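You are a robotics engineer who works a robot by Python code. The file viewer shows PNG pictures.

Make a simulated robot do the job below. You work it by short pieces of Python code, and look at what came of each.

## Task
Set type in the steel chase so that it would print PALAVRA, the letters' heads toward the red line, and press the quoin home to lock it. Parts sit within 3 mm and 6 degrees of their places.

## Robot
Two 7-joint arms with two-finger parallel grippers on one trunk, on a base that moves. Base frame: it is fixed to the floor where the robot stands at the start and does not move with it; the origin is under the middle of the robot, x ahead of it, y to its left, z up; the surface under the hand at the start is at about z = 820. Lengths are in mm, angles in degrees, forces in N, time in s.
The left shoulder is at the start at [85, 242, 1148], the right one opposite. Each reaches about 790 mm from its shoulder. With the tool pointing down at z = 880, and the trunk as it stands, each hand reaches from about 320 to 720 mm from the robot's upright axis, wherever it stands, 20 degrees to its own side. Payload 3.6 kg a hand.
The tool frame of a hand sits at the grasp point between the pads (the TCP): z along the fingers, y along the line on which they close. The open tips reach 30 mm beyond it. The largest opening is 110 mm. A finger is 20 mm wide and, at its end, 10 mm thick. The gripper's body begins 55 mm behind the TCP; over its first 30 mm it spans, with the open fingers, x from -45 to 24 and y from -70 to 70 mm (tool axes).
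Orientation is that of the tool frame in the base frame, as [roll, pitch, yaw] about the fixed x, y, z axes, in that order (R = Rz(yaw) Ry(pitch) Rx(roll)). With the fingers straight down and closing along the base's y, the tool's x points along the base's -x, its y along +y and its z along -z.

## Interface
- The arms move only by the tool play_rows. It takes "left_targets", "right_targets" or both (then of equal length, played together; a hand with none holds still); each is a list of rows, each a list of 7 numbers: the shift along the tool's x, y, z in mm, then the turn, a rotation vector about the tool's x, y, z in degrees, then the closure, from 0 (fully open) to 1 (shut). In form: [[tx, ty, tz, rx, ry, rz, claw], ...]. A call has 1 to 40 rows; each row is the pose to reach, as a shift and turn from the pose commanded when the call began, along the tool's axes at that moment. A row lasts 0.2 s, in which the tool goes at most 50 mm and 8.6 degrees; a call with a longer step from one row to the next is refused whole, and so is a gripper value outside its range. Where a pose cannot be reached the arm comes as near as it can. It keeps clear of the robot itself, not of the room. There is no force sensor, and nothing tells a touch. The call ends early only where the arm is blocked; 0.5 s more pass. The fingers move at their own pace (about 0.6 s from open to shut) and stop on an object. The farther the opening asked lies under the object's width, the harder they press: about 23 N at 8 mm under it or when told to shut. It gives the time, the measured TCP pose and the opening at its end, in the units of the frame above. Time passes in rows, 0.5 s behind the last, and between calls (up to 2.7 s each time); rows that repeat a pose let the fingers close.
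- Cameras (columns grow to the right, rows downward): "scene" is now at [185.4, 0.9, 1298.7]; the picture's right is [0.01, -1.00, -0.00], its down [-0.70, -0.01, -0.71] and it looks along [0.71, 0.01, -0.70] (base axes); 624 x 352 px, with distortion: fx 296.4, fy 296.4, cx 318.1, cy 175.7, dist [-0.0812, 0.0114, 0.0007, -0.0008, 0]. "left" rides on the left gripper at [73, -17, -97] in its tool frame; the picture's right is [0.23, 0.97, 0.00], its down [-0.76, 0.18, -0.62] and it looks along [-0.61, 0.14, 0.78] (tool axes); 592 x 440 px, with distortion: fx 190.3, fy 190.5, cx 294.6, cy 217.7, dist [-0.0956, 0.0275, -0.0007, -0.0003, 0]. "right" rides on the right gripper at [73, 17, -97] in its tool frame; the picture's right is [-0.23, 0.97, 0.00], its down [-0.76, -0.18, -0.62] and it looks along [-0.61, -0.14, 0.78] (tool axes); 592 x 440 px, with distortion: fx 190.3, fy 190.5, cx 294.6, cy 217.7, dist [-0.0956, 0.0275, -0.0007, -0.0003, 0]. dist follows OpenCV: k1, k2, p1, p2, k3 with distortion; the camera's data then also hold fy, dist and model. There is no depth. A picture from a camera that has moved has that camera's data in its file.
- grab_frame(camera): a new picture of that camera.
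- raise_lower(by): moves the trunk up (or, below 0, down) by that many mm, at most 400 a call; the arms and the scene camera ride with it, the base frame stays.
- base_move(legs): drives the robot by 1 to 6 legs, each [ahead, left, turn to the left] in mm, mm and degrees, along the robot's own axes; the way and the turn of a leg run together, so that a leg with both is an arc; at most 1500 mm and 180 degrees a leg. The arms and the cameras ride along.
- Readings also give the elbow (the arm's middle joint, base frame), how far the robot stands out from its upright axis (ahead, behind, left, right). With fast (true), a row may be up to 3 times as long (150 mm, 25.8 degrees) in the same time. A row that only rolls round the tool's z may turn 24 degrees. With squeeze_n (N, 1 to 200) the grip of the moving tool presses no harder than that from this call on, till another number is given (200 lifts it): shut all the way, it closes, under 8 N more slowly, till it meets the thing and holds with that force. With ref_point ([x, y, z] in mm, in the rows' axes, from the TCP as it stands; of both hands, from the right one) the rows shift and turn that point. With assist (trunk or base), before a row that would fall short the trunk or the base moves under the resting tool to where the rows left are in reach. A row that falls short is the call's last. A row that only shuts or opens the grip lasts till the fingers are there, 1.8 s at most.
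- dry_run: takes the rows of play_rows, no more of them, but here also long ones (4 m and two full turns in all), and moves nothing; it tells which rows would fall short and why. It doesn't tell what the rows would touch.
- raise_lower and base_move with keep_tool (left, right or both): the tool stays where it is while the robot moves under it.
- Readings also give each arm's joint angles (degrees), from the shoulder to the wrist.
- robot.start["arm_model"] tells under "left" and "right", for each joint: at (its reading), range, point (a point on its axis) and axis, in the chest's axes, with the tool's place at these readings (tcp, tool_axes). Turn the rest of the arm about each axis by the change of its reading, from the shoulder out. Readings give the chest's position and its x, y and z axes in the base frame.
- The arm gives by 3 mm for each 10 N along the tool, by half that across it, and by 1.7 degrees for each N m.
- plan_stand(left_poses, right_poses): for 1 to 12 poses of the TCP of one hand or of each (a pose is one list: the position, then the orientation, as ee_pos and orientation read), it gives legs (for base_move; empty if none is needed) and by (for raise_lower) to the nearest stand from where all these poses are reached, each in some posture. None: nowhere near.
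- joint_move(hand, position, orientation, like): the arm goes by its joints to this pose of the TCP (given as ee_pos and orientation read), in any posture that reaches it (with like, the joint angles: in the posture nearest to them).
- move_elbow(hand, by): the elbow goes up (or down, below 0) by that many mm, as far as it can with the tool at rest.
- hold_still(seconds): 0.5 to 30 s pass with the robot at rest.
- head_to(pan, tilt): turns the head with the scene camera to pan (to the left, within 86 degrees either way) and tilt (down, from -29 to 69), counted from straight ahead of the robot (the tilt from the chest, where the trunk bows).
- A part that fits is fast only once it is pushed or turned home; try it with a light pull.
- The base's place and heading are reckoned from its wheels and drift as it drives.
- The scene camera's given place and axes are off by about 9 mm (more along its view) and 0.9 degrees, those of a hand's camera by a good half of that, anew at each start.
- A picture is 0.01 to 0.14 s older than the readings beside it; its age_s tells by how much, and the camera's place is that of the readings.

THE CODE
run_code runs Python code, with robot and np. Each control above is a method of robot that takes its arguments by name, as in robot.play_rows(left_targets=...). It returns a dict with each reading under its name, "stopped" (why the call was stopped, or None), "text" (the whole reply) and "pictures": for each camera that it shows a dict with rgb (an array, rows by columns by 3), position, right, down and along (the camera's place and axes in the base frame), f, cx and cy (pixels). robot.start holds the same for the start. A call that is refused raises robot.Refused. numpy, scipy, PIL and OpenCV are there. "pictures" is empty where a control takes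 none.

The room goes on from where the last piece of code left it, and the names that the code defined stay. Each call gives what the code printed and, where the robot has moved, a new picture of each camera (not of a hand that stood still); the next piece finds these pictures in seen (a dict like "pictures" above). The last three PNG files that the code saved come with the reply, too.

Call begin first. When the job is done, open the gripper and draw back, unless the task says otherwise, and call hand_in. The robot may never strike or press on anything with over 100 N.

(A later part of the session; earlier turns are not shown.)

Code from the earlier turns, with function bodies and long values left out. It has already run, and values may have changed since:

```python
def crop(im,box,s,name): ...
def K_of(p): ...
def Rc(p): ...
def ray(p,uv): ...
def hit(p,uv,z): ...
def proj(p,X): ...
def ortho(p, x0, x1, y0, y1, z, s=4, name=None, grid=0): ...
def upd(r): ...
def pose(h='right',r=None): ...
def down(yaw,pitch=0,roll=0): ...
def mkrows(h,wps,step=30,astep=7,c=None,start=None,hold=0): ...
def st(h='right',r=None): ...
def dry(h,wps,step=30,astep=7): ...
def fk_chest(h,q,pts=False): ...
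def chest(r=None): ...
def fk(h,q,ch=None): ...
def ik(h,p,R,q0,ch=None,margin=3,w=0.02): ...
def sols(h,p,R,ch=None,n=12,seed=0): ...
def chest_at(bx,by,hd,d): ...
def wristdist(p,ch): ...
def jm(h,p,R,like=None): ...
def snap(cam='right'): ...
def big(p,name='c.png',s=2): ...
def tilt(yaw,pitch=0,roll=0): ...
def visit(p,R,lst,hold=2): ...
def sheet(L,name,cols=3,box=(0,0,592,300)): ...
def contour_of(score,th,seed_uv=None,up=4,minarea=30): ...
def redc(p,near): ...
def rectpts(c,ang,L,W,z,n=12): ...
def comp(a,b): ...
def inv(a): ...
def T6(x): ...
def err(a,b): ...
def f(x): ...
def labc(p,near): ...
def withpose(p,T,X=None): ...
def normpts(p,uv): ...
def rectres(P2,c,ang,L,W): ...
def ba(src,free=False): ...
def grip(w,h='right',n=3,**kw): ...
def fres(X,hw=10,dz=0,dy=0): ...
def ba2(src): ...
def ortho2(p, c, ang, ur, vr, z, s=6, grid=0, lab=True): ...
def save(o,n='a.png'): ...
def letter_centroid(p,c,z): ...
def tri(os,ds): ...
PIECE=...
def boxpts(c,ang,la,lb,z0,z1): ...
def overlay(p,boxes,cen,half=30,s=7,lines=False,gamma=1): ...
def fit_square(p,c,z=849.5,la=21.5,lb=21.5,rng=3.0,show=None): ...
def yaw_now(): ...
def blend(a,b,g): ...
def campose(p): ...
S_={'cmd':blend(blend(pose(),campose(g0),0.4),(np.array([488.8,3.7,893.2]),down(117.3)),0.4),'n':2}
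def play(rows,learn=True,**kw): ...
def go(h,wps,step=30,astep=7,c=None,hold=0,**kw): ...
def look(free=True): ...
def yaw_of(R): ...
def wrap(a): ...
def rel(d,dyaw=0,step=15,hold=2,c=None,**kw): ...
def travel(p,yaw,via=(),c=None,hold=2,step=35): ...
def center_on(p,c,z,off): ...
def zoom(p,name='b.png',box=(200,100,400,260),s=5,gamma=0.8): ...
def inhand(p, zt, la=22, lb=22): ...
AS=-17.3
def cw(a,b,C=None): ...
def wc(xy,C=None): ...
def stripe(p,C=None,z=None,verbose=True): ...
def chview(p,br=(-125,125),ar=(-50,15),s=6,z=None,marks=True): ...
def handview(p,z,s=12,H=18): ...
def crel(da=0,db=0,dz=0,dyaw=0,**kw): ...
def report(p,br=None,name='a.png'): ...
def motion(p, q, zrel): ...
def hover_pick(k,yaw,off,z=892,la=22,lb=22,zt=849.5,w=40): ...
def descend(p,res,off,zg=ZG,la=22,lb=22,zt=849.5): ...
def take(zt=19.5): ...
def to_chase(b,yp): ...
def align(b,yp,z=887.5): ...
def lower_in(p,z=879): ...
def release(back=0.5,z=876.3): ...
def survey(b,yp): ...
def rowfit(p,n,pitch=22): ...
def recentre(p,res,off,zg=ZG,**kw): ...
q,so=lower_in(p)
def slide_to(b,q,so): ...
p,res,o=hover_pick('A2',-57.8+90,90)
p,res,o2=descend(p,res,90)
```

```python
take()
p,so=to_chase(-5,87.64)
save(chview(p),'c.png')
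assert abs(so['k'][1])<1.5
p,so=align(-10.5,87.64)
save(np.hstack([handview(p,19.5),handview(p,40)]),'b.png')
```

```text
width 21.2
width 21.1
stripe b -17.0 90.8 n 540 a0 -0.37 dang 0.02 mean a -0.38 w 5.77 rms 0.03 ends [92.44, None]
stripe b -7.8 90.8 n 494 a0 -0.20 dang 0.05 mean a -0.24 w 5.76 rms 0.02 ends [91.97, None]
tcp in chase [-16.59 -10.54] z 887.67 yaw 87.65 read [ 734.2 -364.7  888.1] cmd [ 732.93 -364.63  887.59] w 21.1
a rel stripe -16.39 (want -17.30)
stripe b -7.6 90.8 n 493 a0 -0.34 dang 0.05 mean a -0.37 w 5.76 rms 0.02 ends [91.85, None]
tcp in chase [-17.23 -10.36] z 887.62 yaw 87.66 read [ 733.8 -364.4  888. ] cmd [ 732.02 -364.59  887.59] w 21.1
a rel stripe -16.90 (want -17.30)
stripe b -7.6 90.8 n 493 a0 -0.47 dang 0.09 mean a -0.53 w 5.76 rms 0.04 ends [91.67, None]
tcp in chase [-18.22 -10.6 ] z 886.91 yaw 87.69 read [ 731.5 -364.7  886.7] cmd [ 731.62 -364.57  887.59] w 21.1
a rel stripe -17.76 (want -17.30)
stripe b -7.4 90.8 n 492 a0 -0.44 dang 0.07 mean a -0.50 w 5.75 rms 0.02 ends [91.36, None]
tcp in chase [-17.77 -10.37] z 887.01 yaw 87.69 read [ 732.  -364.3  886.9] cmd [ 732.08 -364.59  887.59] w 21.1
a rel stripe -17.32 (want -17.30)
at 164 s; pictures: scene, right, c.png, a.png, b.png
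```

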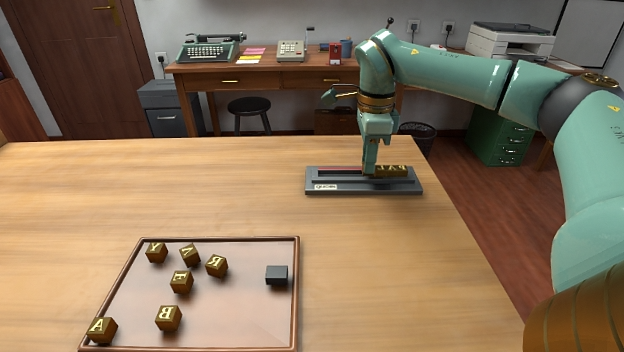

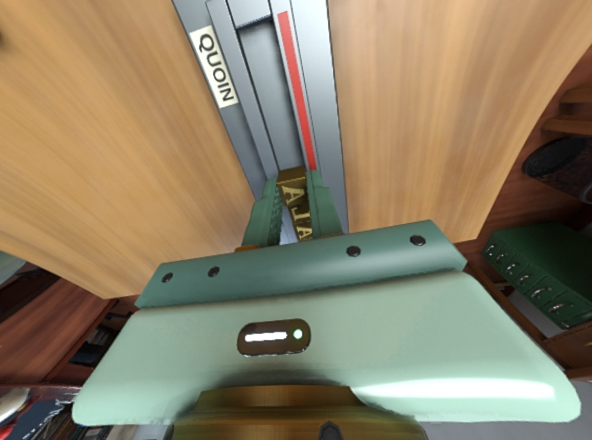

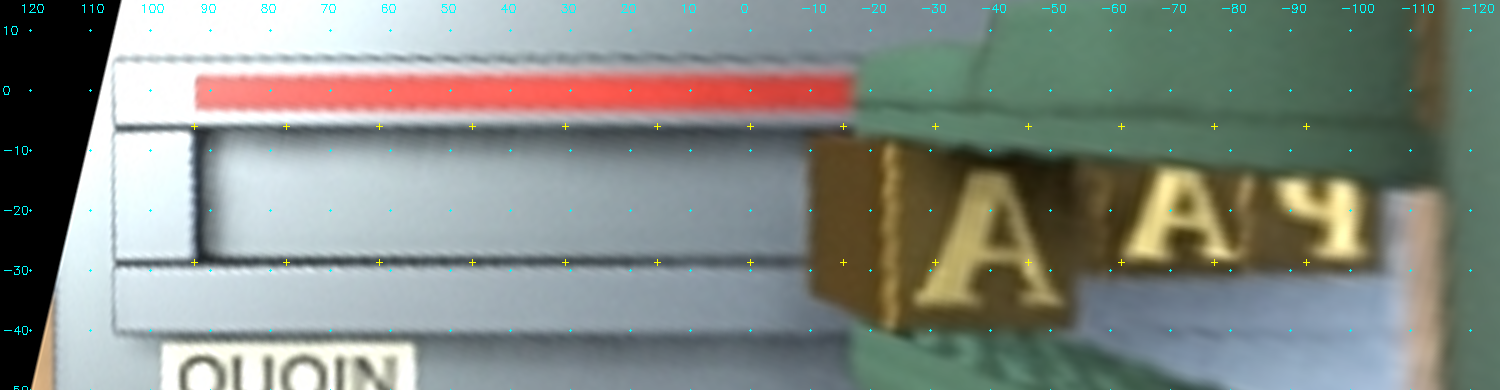

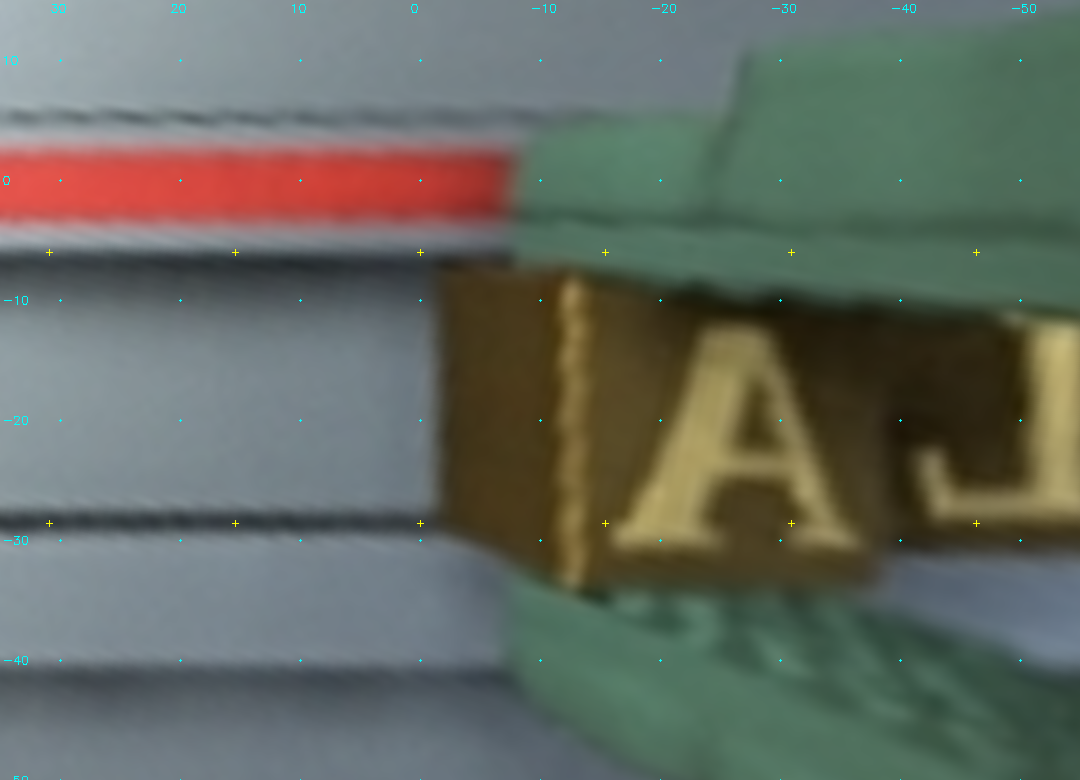

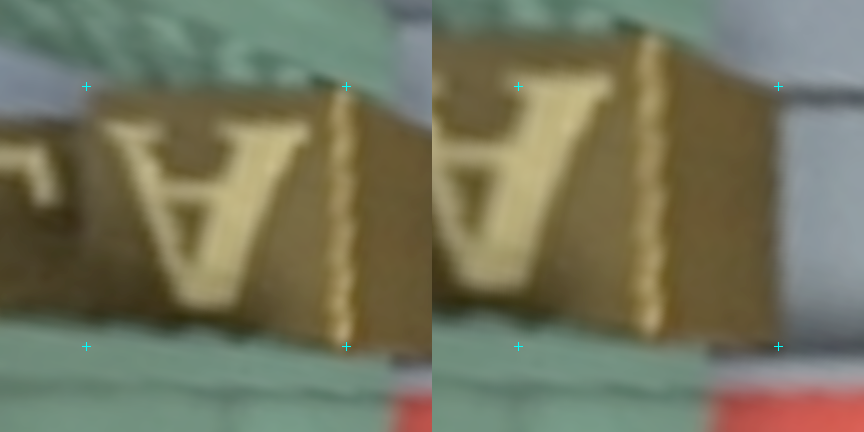

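```python
q,so=lower_in(p); assert abs(S_['e'][2])<2.5
x=slide_to(-17.3,q,so)
save(np.hstack([handview(p,19.5),handview(q,19.5),handview(x,19.5)]),'b.png')
```

```text
stripe b -3.0 90.8 n 470 a0 -0.77 dang 0.04 mean a -0.80 w 5.79 rms 0.02 ends [91.9, None]
tcp in chase [-17.58  -9.97] z 878.20 yaw 87.68 read [ 732.4 -363.4  877.2] cmd [ 732.08 -364.59  879.  ] w 21.1
a rel stripe -16.80 (want -17.30)
dev [ 0.32  1.19 -1.8 ]
stripe b -9.6 87.2 n 485 a0 -0.90 dang 0.06 mean a -0.94 w 5.80 rms 0.02 ends [None, None]
cmd b -17.30 est [-17.92 -16.59] dev [0.7  0.97 0.2 ]
at 167 s; pictures: scene, right, a.png, c.png, b.png
```

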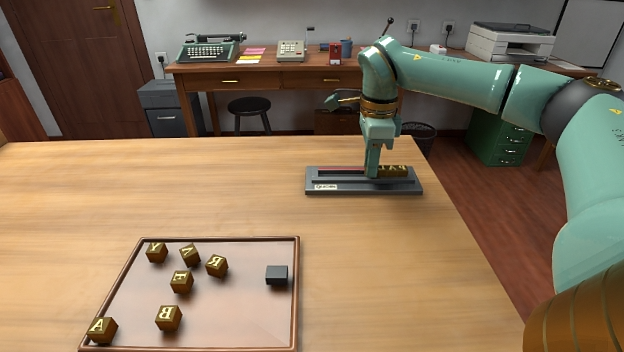

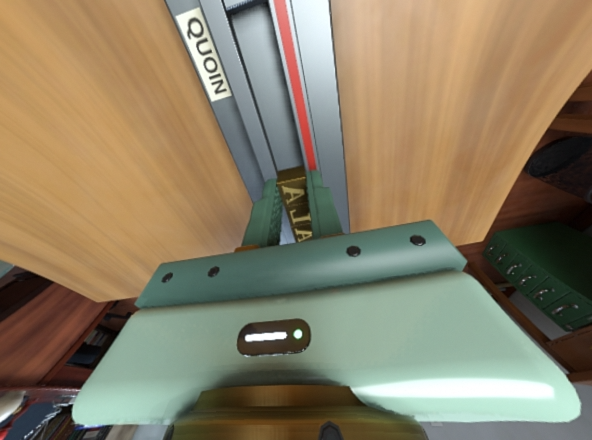

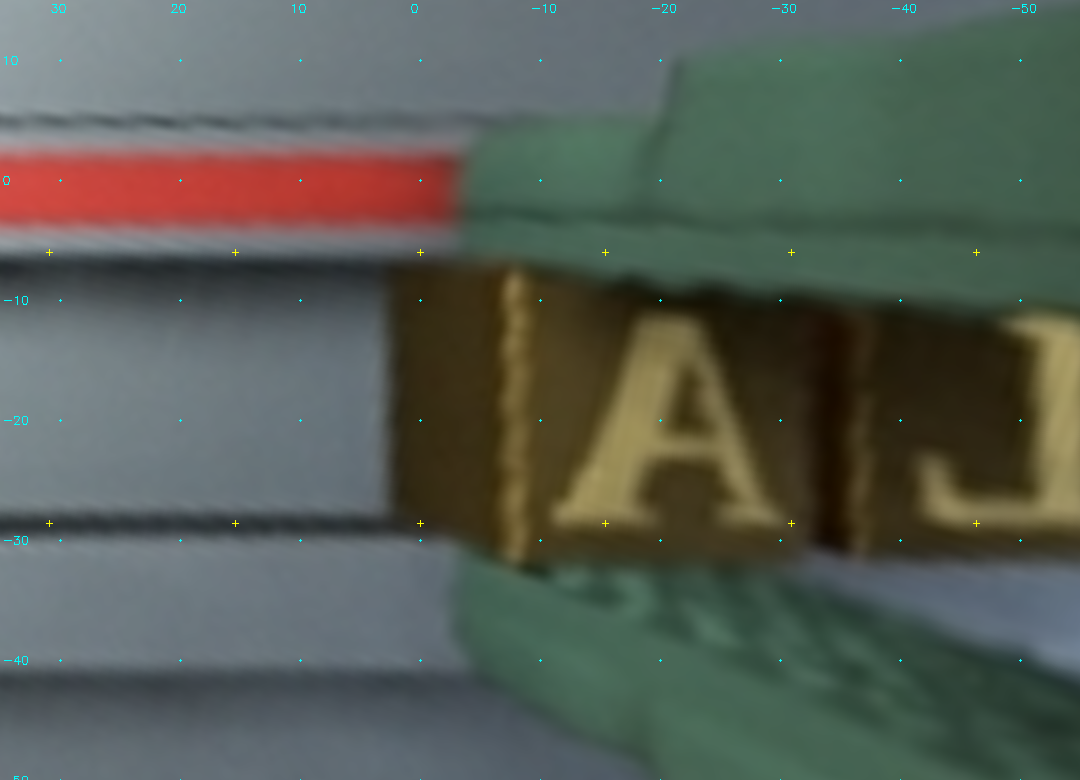

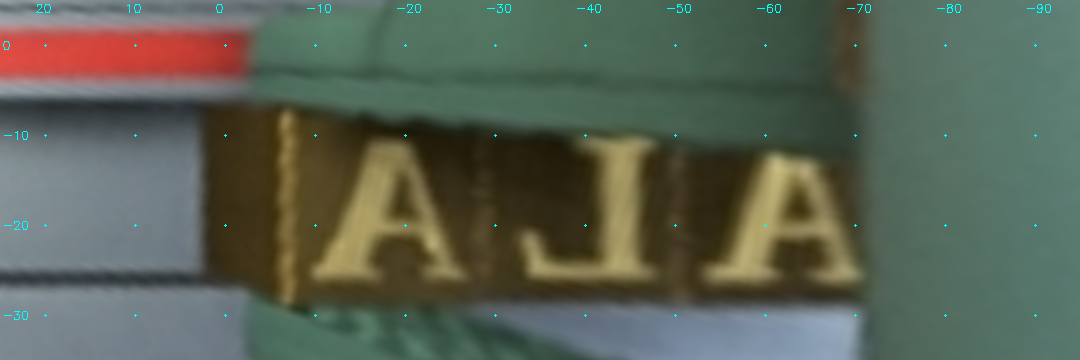

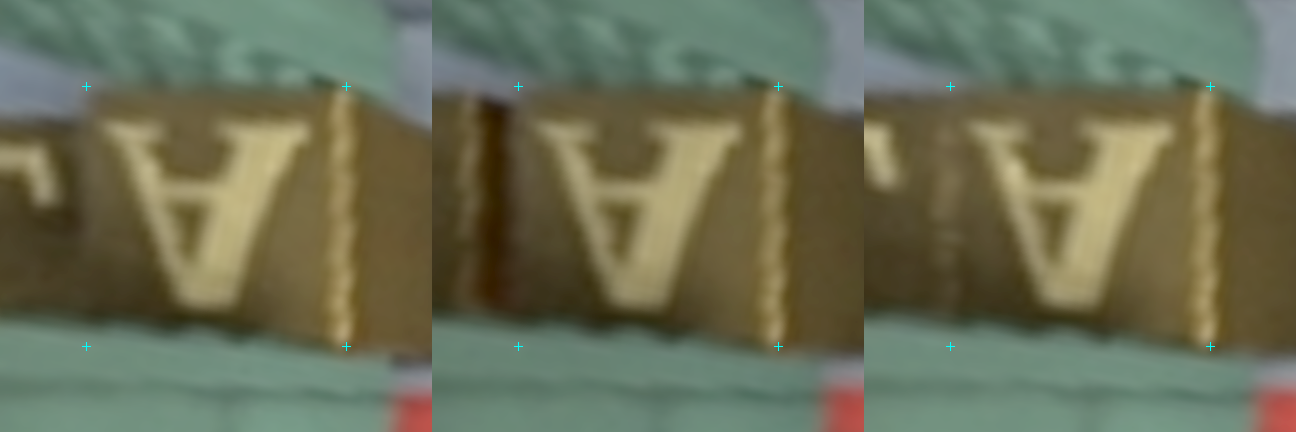

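```python
release(0.3); p=survey(-35,87.64); rowfit(p,4)
import shutil; shutil.copy('a.png','c.png')
p,res,o=hover_pick('V',127-90,-90)
assert np.linalg.norm(res[:2]-PIECE['V'][:2])<3
p,res,o2=descend(p,res,-90); save(np.hstack([o,o2]))
```

```text
stripe b -43.4 78.2 n 609 a0 0.42 dang 0.05 mean a 0.40 w 5.69 rms 0.05 ends [None, None]
0 [-16.44 -81.74] 0.5
1 [-16.62 -60.11] 0.1
2 [-16.6  -38.37] -0.0
3 [-16.6  -16.52] -0.0
prior (528.3, -56.9, 127) fit [530.74 -56.15 125.79] E [528.48 -56.16 892.52]
low fit [529.52 -55.96 126.33] E [530.25 -56.53 869.36] in tool [-0.22 -0.88 19.86] dyaw 0.60
at 175 s; pictures: scene, right, c.png, a.png
```

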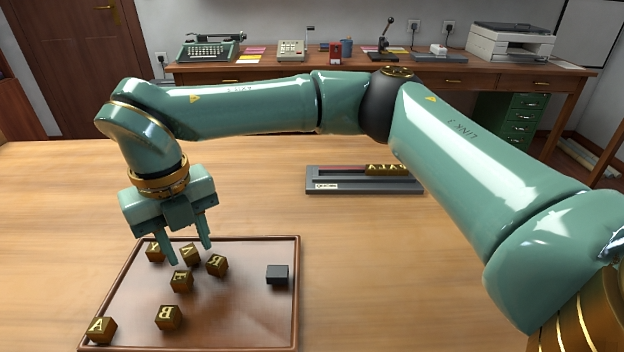

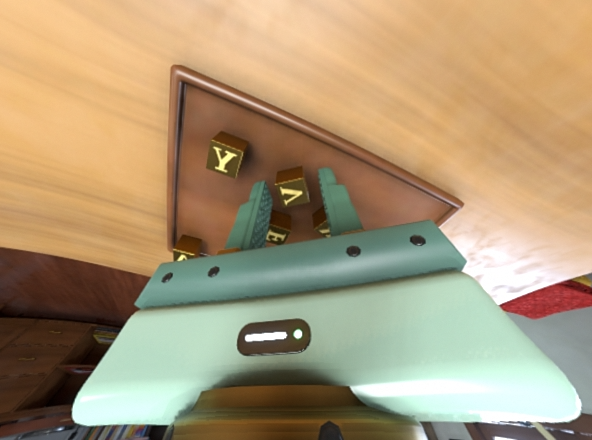

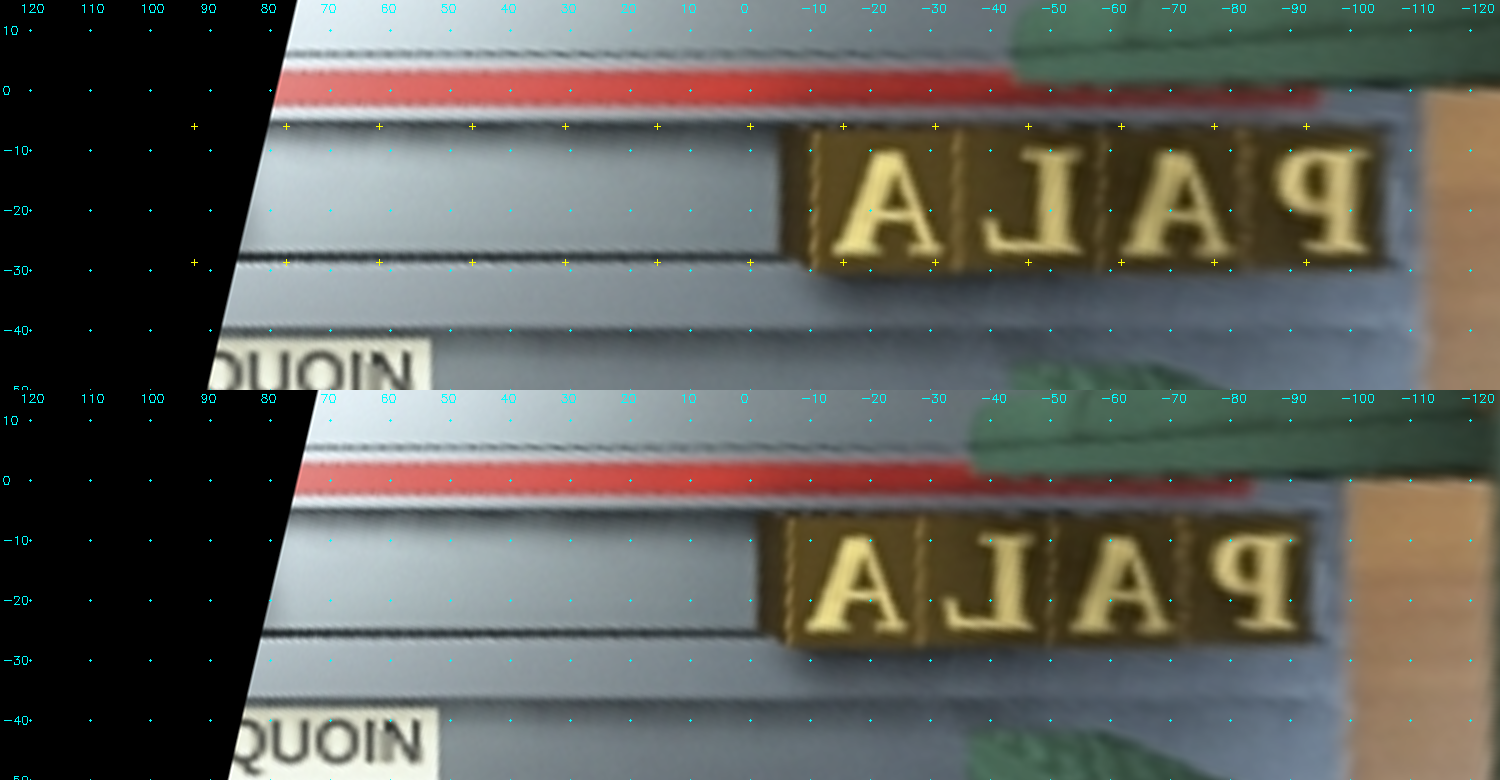

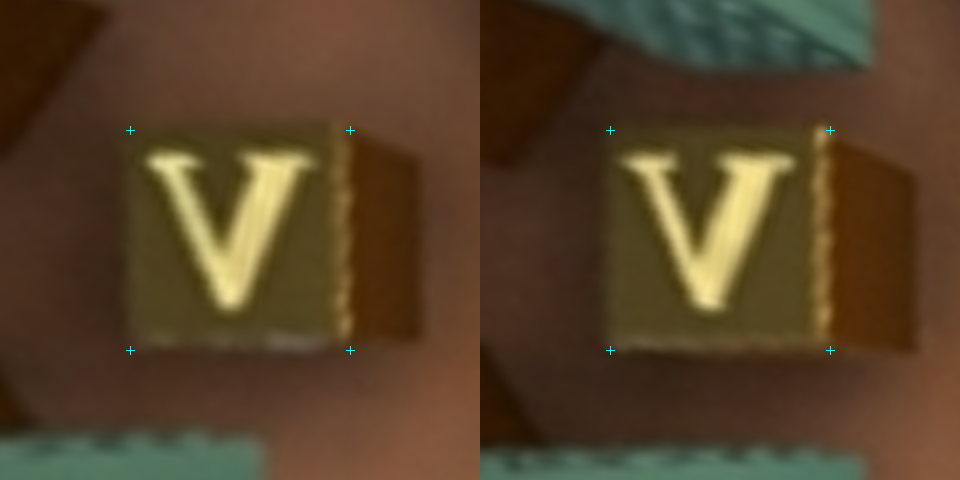

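```python
take()
p,so=to_chase(15,-92.36)
save(chview(p),'c.png')
assert abs(so['k'][1])<1.5 and abs(so['k'][0])<0.01
p,so=align(11,-92.36)
save(np.hstack([handview(p,19.5),handview(p,40)]),'b.png')
```

```text
width 21.3
width 21.2
stripe b -71.2 90.8 n 246 a0 -0.13 dang 0.15 mean a -0.13 w 5.63 rms 0.05 ends [93.57, -92.2]
stripe b 50.4 88.2 n 190 a0 -0.00 dang -0.06 mean a 0.07 w 5.77 rms 0.05 ends [89.54, -92.2]
tcp in chase [-17.47  11.3 ] z 886.97 yaw -92.36 read [ 733.  -342.3  886.5] cmd [ 733.51 -343.01  887.36] w 21.2
a rel stripe -17.53 (want -17.30)
at 185 s; pictures: scene, right, c.png, a.png, b.png
```

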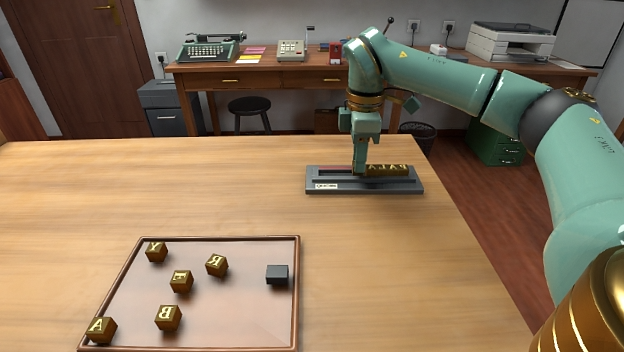

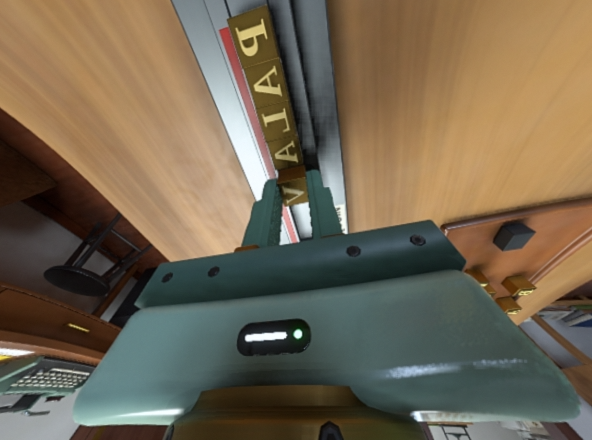

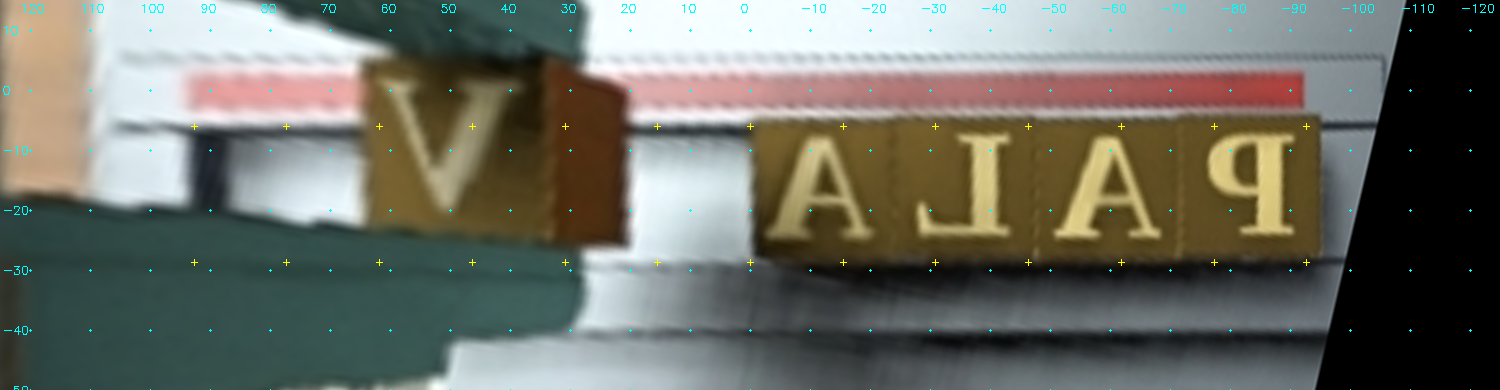

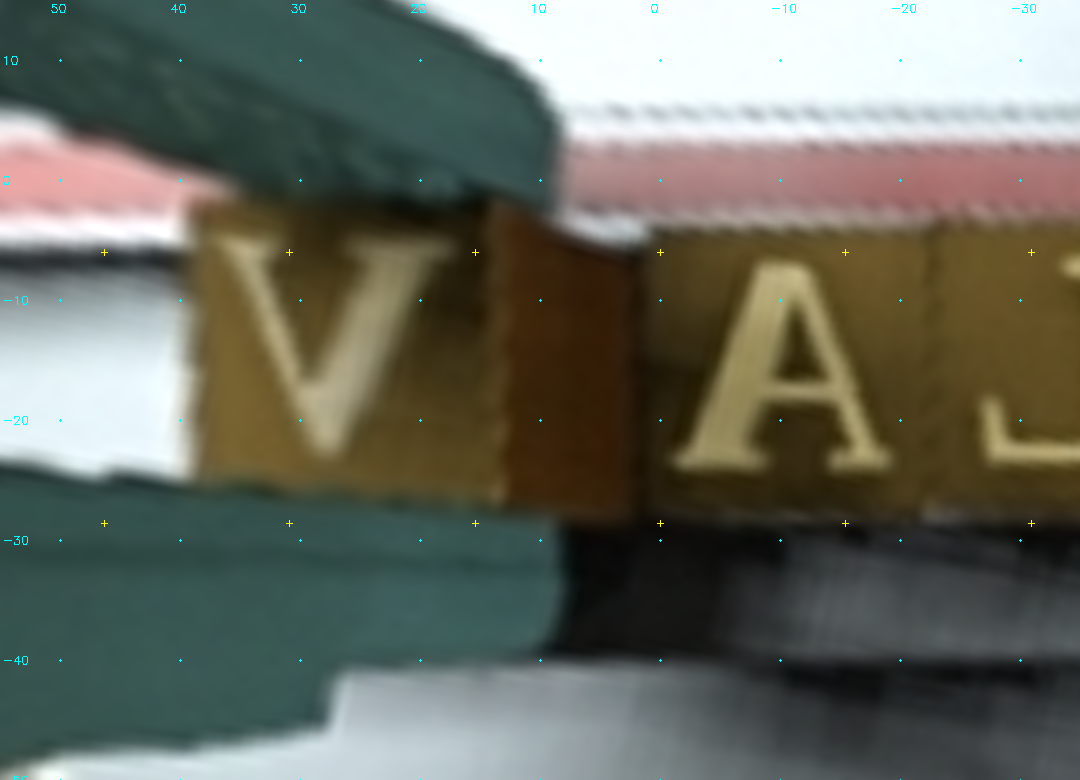

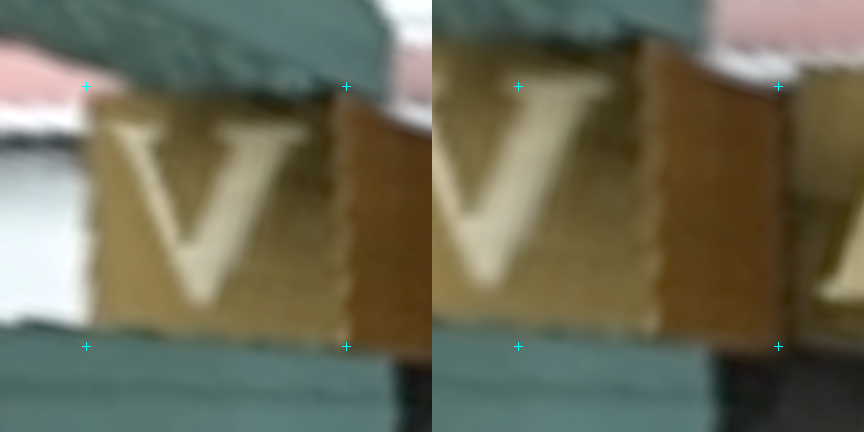

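```python
crel(0.15,0,0,learn=False,hold=0)
q,so=lower_in(p); assert abs(S_['e'][2])<2.5
x=slide_to(4.2,q,so)
save(np.hstack([handview(p,19.5),handview(q,19.5),handview(x,19.5)]),'b.png')
```

```text
stripe b 46.4 79.8 n 168 a0 0.15 dang 0.14 mean a 0.00 w 5.73 rms 0.05 ends [None, -92.41]
tcp in chase [-17.4   10.73] z 878.91 yaw -92.36 read [ 732.9 -343.8  879. ] cmd [ 733.66 -343.02  879.  ] w 21.2
a rel stripe -17.41 (want -17.30)
dev [-0.76 -0.78  0.  ]
stripe b 40.4 73.0 n 160 a0 -0.35 dang 0.12 mean a -0.47 w 5.72 rms 0.04 ends [None, -92.84]
cmd b 4.20 est [-17.71   4.52] dev [-1.59  0.23  0.4 ]
at 188 s; pictures: scene, right, a.png, c.png, b.png
```

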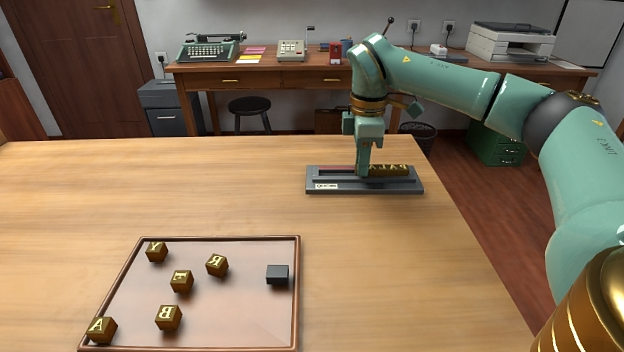

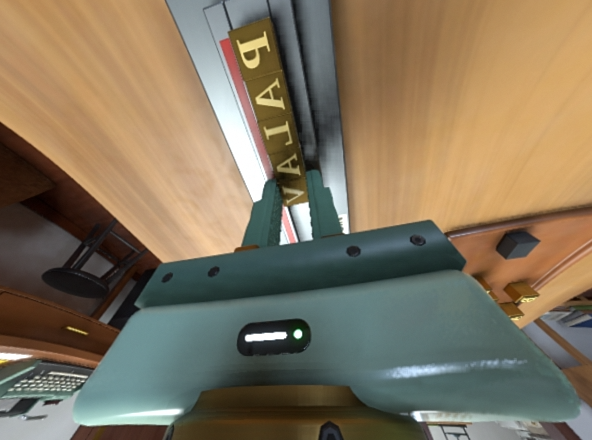

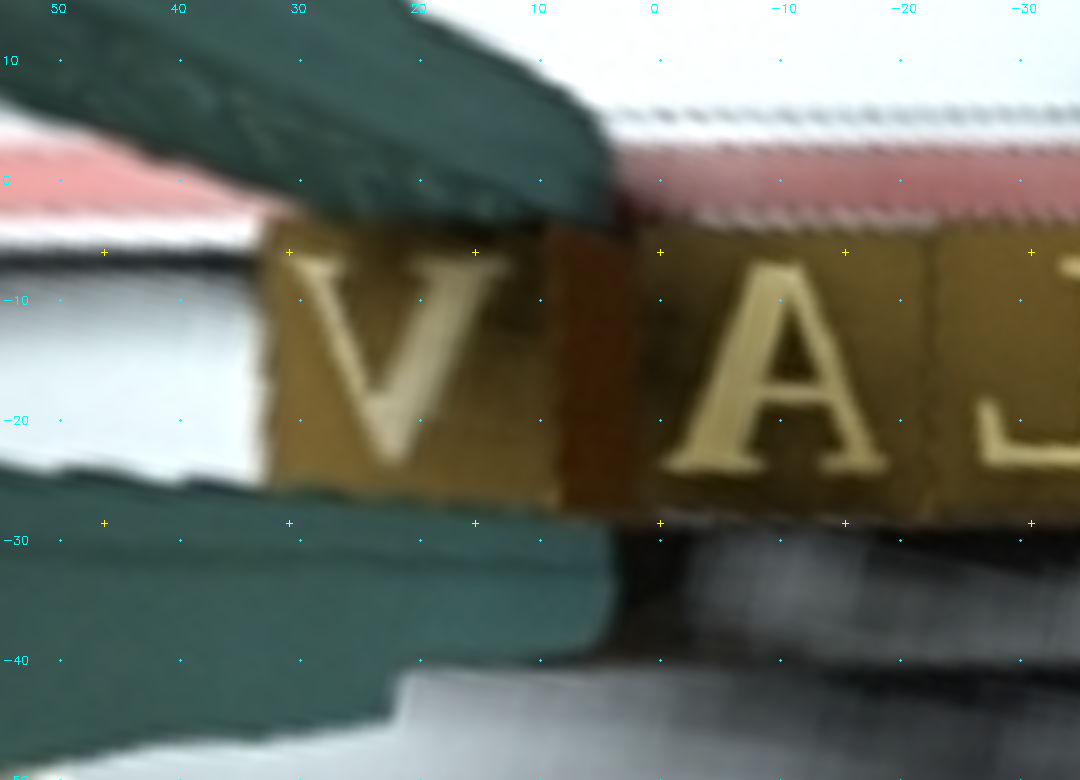

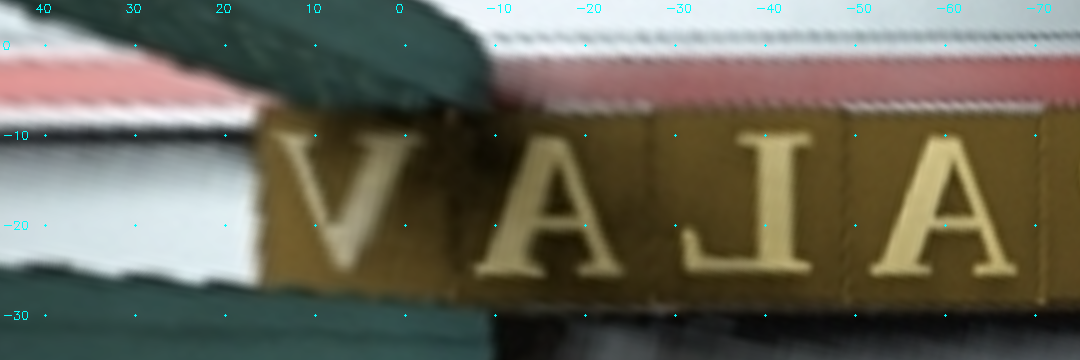

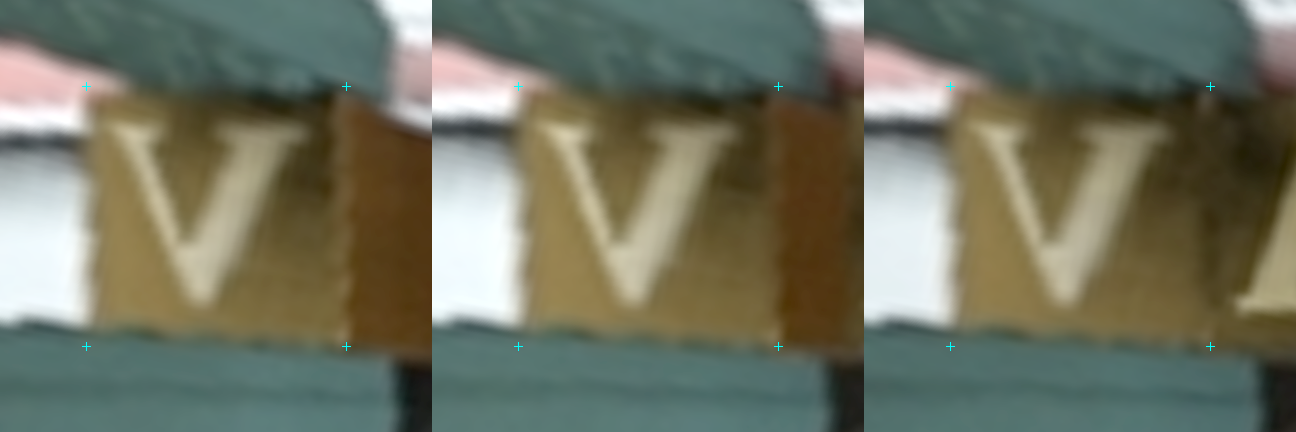

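```python
release(0.4); p=survey(20,-92.36); rowfit(p,5); shutil.copy('a.png','c.png')
p,res,o=hover_pick('R',-20+90,90)
assert np.linalg.norm(res[:2]-PIECE['R'][:2])<3
p,res,o2=descend(p,res,90); save(np.hstack([o,o2]))
```

```text
stripe b -70.4 90.8 n 257 a0 -0.32 dang 0.05 mean a -0.32 w 5.55 rms 0.05 ends [94.06, -91.91]
0 [-18.36 -80.37] 0.1
1 [-18.75 -58.25] 0.0
2 [-18.62 -37.77] 0.0
3 [-18.72 -15.9 ] 0.0
4 [-18.4    6.06] -0.9
prior (509.3, -103.1, -20) fit [ 507.65 -100.85  -21.08] E [ 510.22 -103.2   891.8 ]
low fit [ 508.83 -101.12  -21.08] E [ 507.22 -100.91  869.15] in tool [ 0.43  1.58 19.65] dyaw -0.10
at 198 s; pictures: scene, right, c.png, a.png
```

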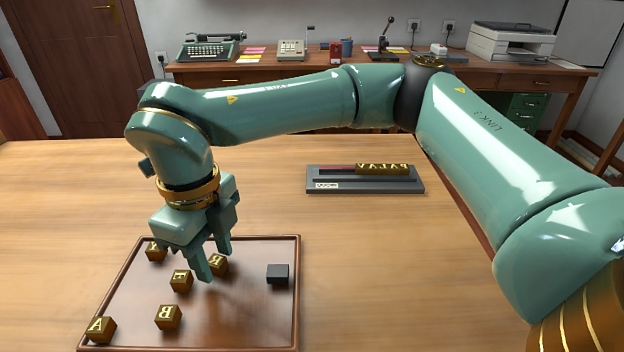

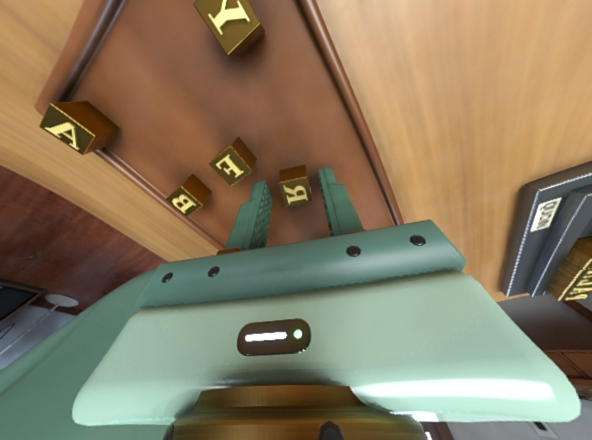

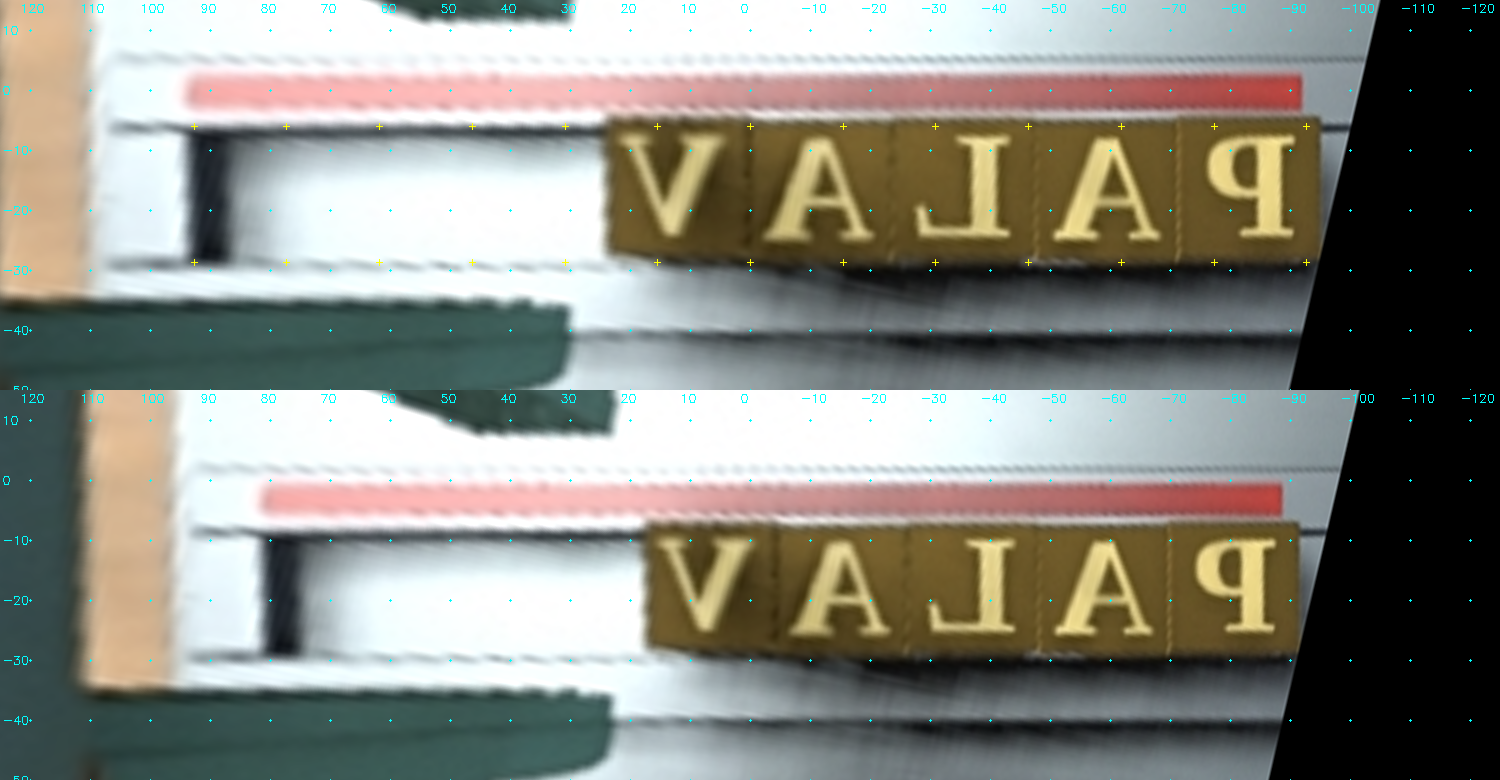

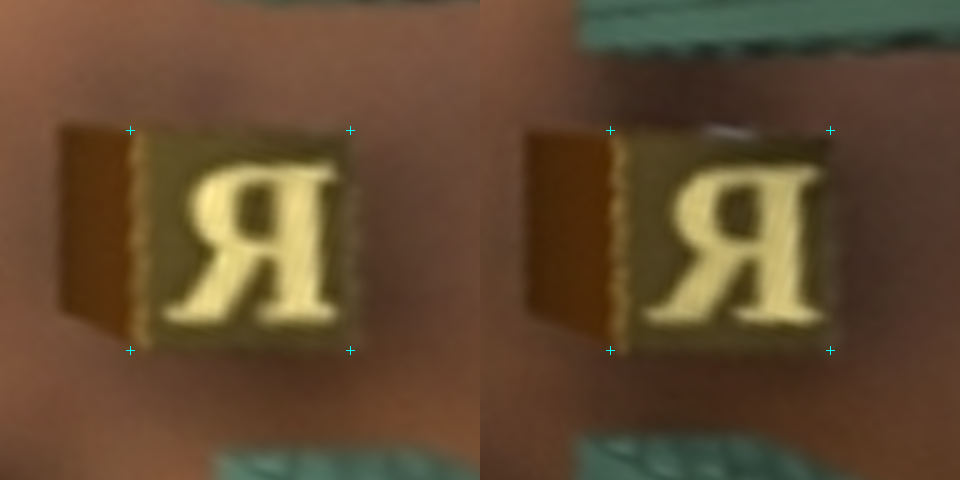

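```python
d=res[:2]-p['E'][0][:2]; rel([*(0.7*d),0],learn=False,hold=1)
take()
p,so=to_chase(35,87.64)
save(chview(p),'c.png')
assert abs(so['k'][1])<1.5 and abs(so['k'][0])<0.01 and abs(so['ends'][0]-92.5)<2
def align(b,yp,z=887.5):
    assert travel([*cw(AS,b),z],yp,step=15)
    for i in range(6):
        p=look(); so=report(p)
        d=AS-so['a']
        if abs(d)<0.25: return p,so
        assert abs(d)<3
        crel(0.75*d,0,0,learn=False)
    raise Exception('not aligned')
p,so=align(32.5,87.64)
save(np.hstack([handview(p,19.5),handview(p,40)]),'b.png')
```

```text
width 21.2
width 21.2
stripe b 24.4 90.8 n 333 a0 -0.28 dang -0.01 mean a -0.28 w 5.80 rms 0.02 ends [92.53, None]
stripe b 36.0 90.8 n 275 a0 -1.47 dang 0.07 mean a -1.54 w 5.80 rms 0.03 ends [91.98, None]
tcp in chase [-17.83  33.32] z 887.74 yaw 87.64 read [ 733.6 -320.3  887.6] cmd [ 734.36 -321.46  887.51] w 21.2
a rel stripe -16.30 (want -17.30)
stripe b 36.2 90.8 n 274 a0 -1.48 dang 0.11 mean a -1.61 w 5.79 rms 0.03 ends [91.83, None]
tcp in chase [-18.46  33.46] z 887.70 yaw 87.63 read [ 733.1 -320.   887.5] cmd [ 733.61 -321.43  887.51] w 21.2
a rel stripe -16.88 (want -17.30)
stripe b 35.8 90.8 n 276 a0 -0.50 dang 0.15 mean a -0.67 w 5.77 rms 0.03 ends [92.34, None]
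tcp in chase [-17.93  32.91] z 887.11 yaw 87.66 read [ 735.  -321.3  887.1] cmd [ 733.3  -321.41  887.51] w 21.2
a rel stripe -17.30 (want -17.30)
at 208 s; pictures: scene, right, c.png, a.png, b.png
```

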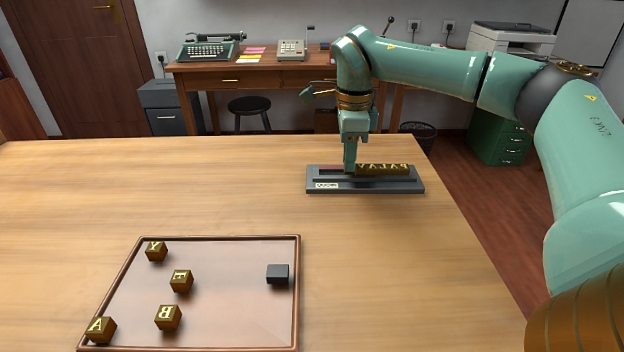

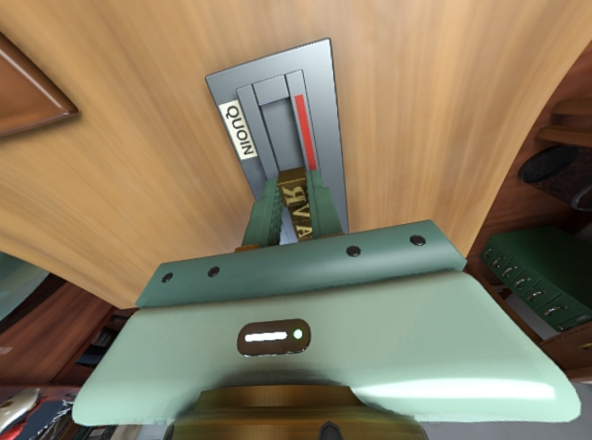

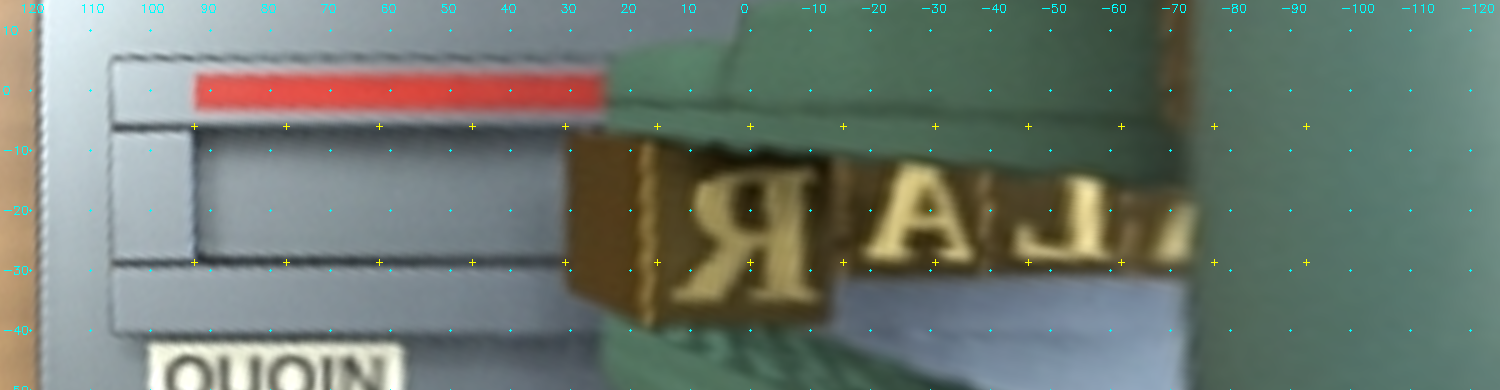

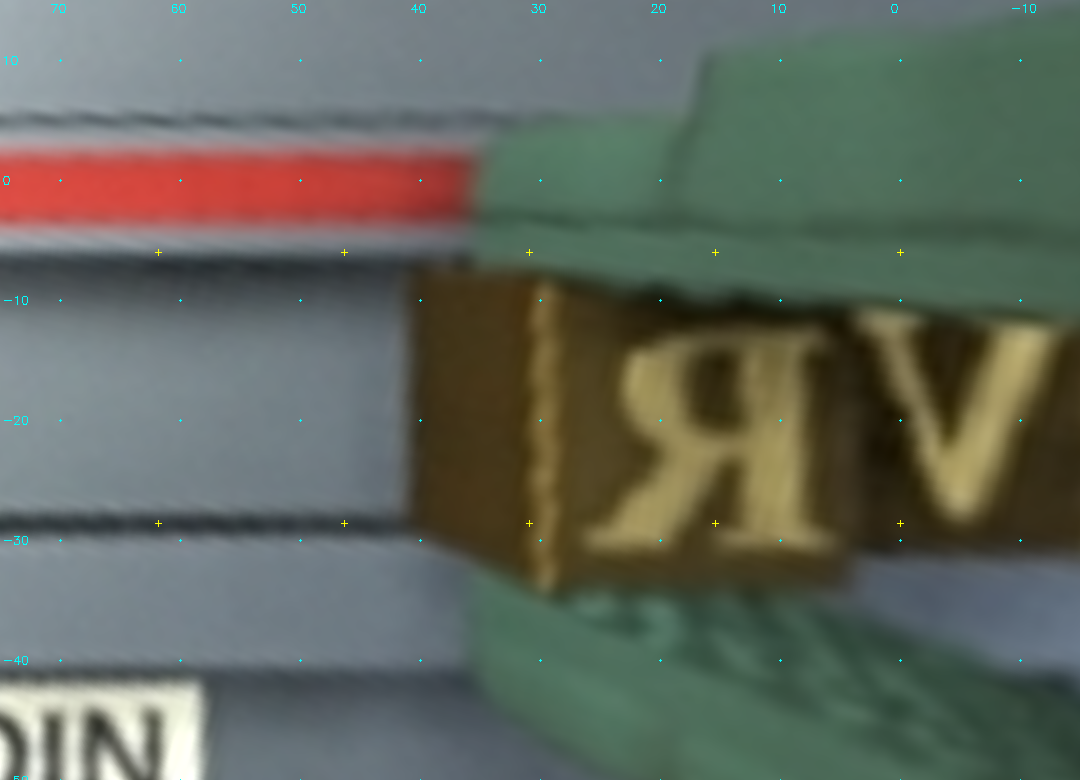

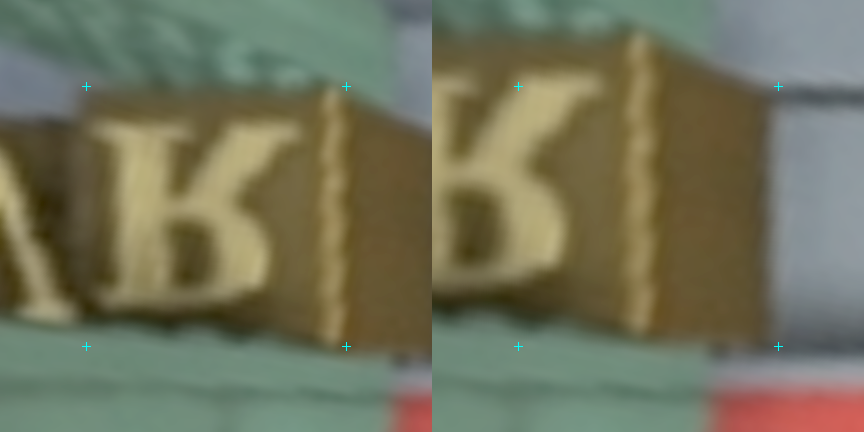

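```python
q,so=lower_in(p); assert abs(S_['e'][2])<2.5
x=slide_to(26.4,q,so)
save(np.hstack([handview(p,19.5),handview(q,19.5),handview(x,19.5)]),'b.png')
```

```text
stripe b 39.8 90.8 n 256 a0 -0.54 dang 0.10 mean a -0.65 w 5.82 rms 0.03 ends [92.44, None]
tcp in chase [-18.1   33.21] z 878.90 yaw 87.66 read [ 733.9 -320.1  878.9] cmd [ 733.3  -321.41  879.  ] w 21.2
a rel stripe -17.47 (want -17.30)
dev [ 0.6   1.31 -0.1 ]
stripe b 34.8 90.8 n 281 a0 -0.68 dang 0.07 mean a -0.75 w 5.79 rms 0.04 ends [90.75, None]
cmd b 26.40 est [-18.09  27.87] dev [-0.11  2.5   0.6 ]
at 211 s; pictures: scene, right, a.png, c.png, b.png
```

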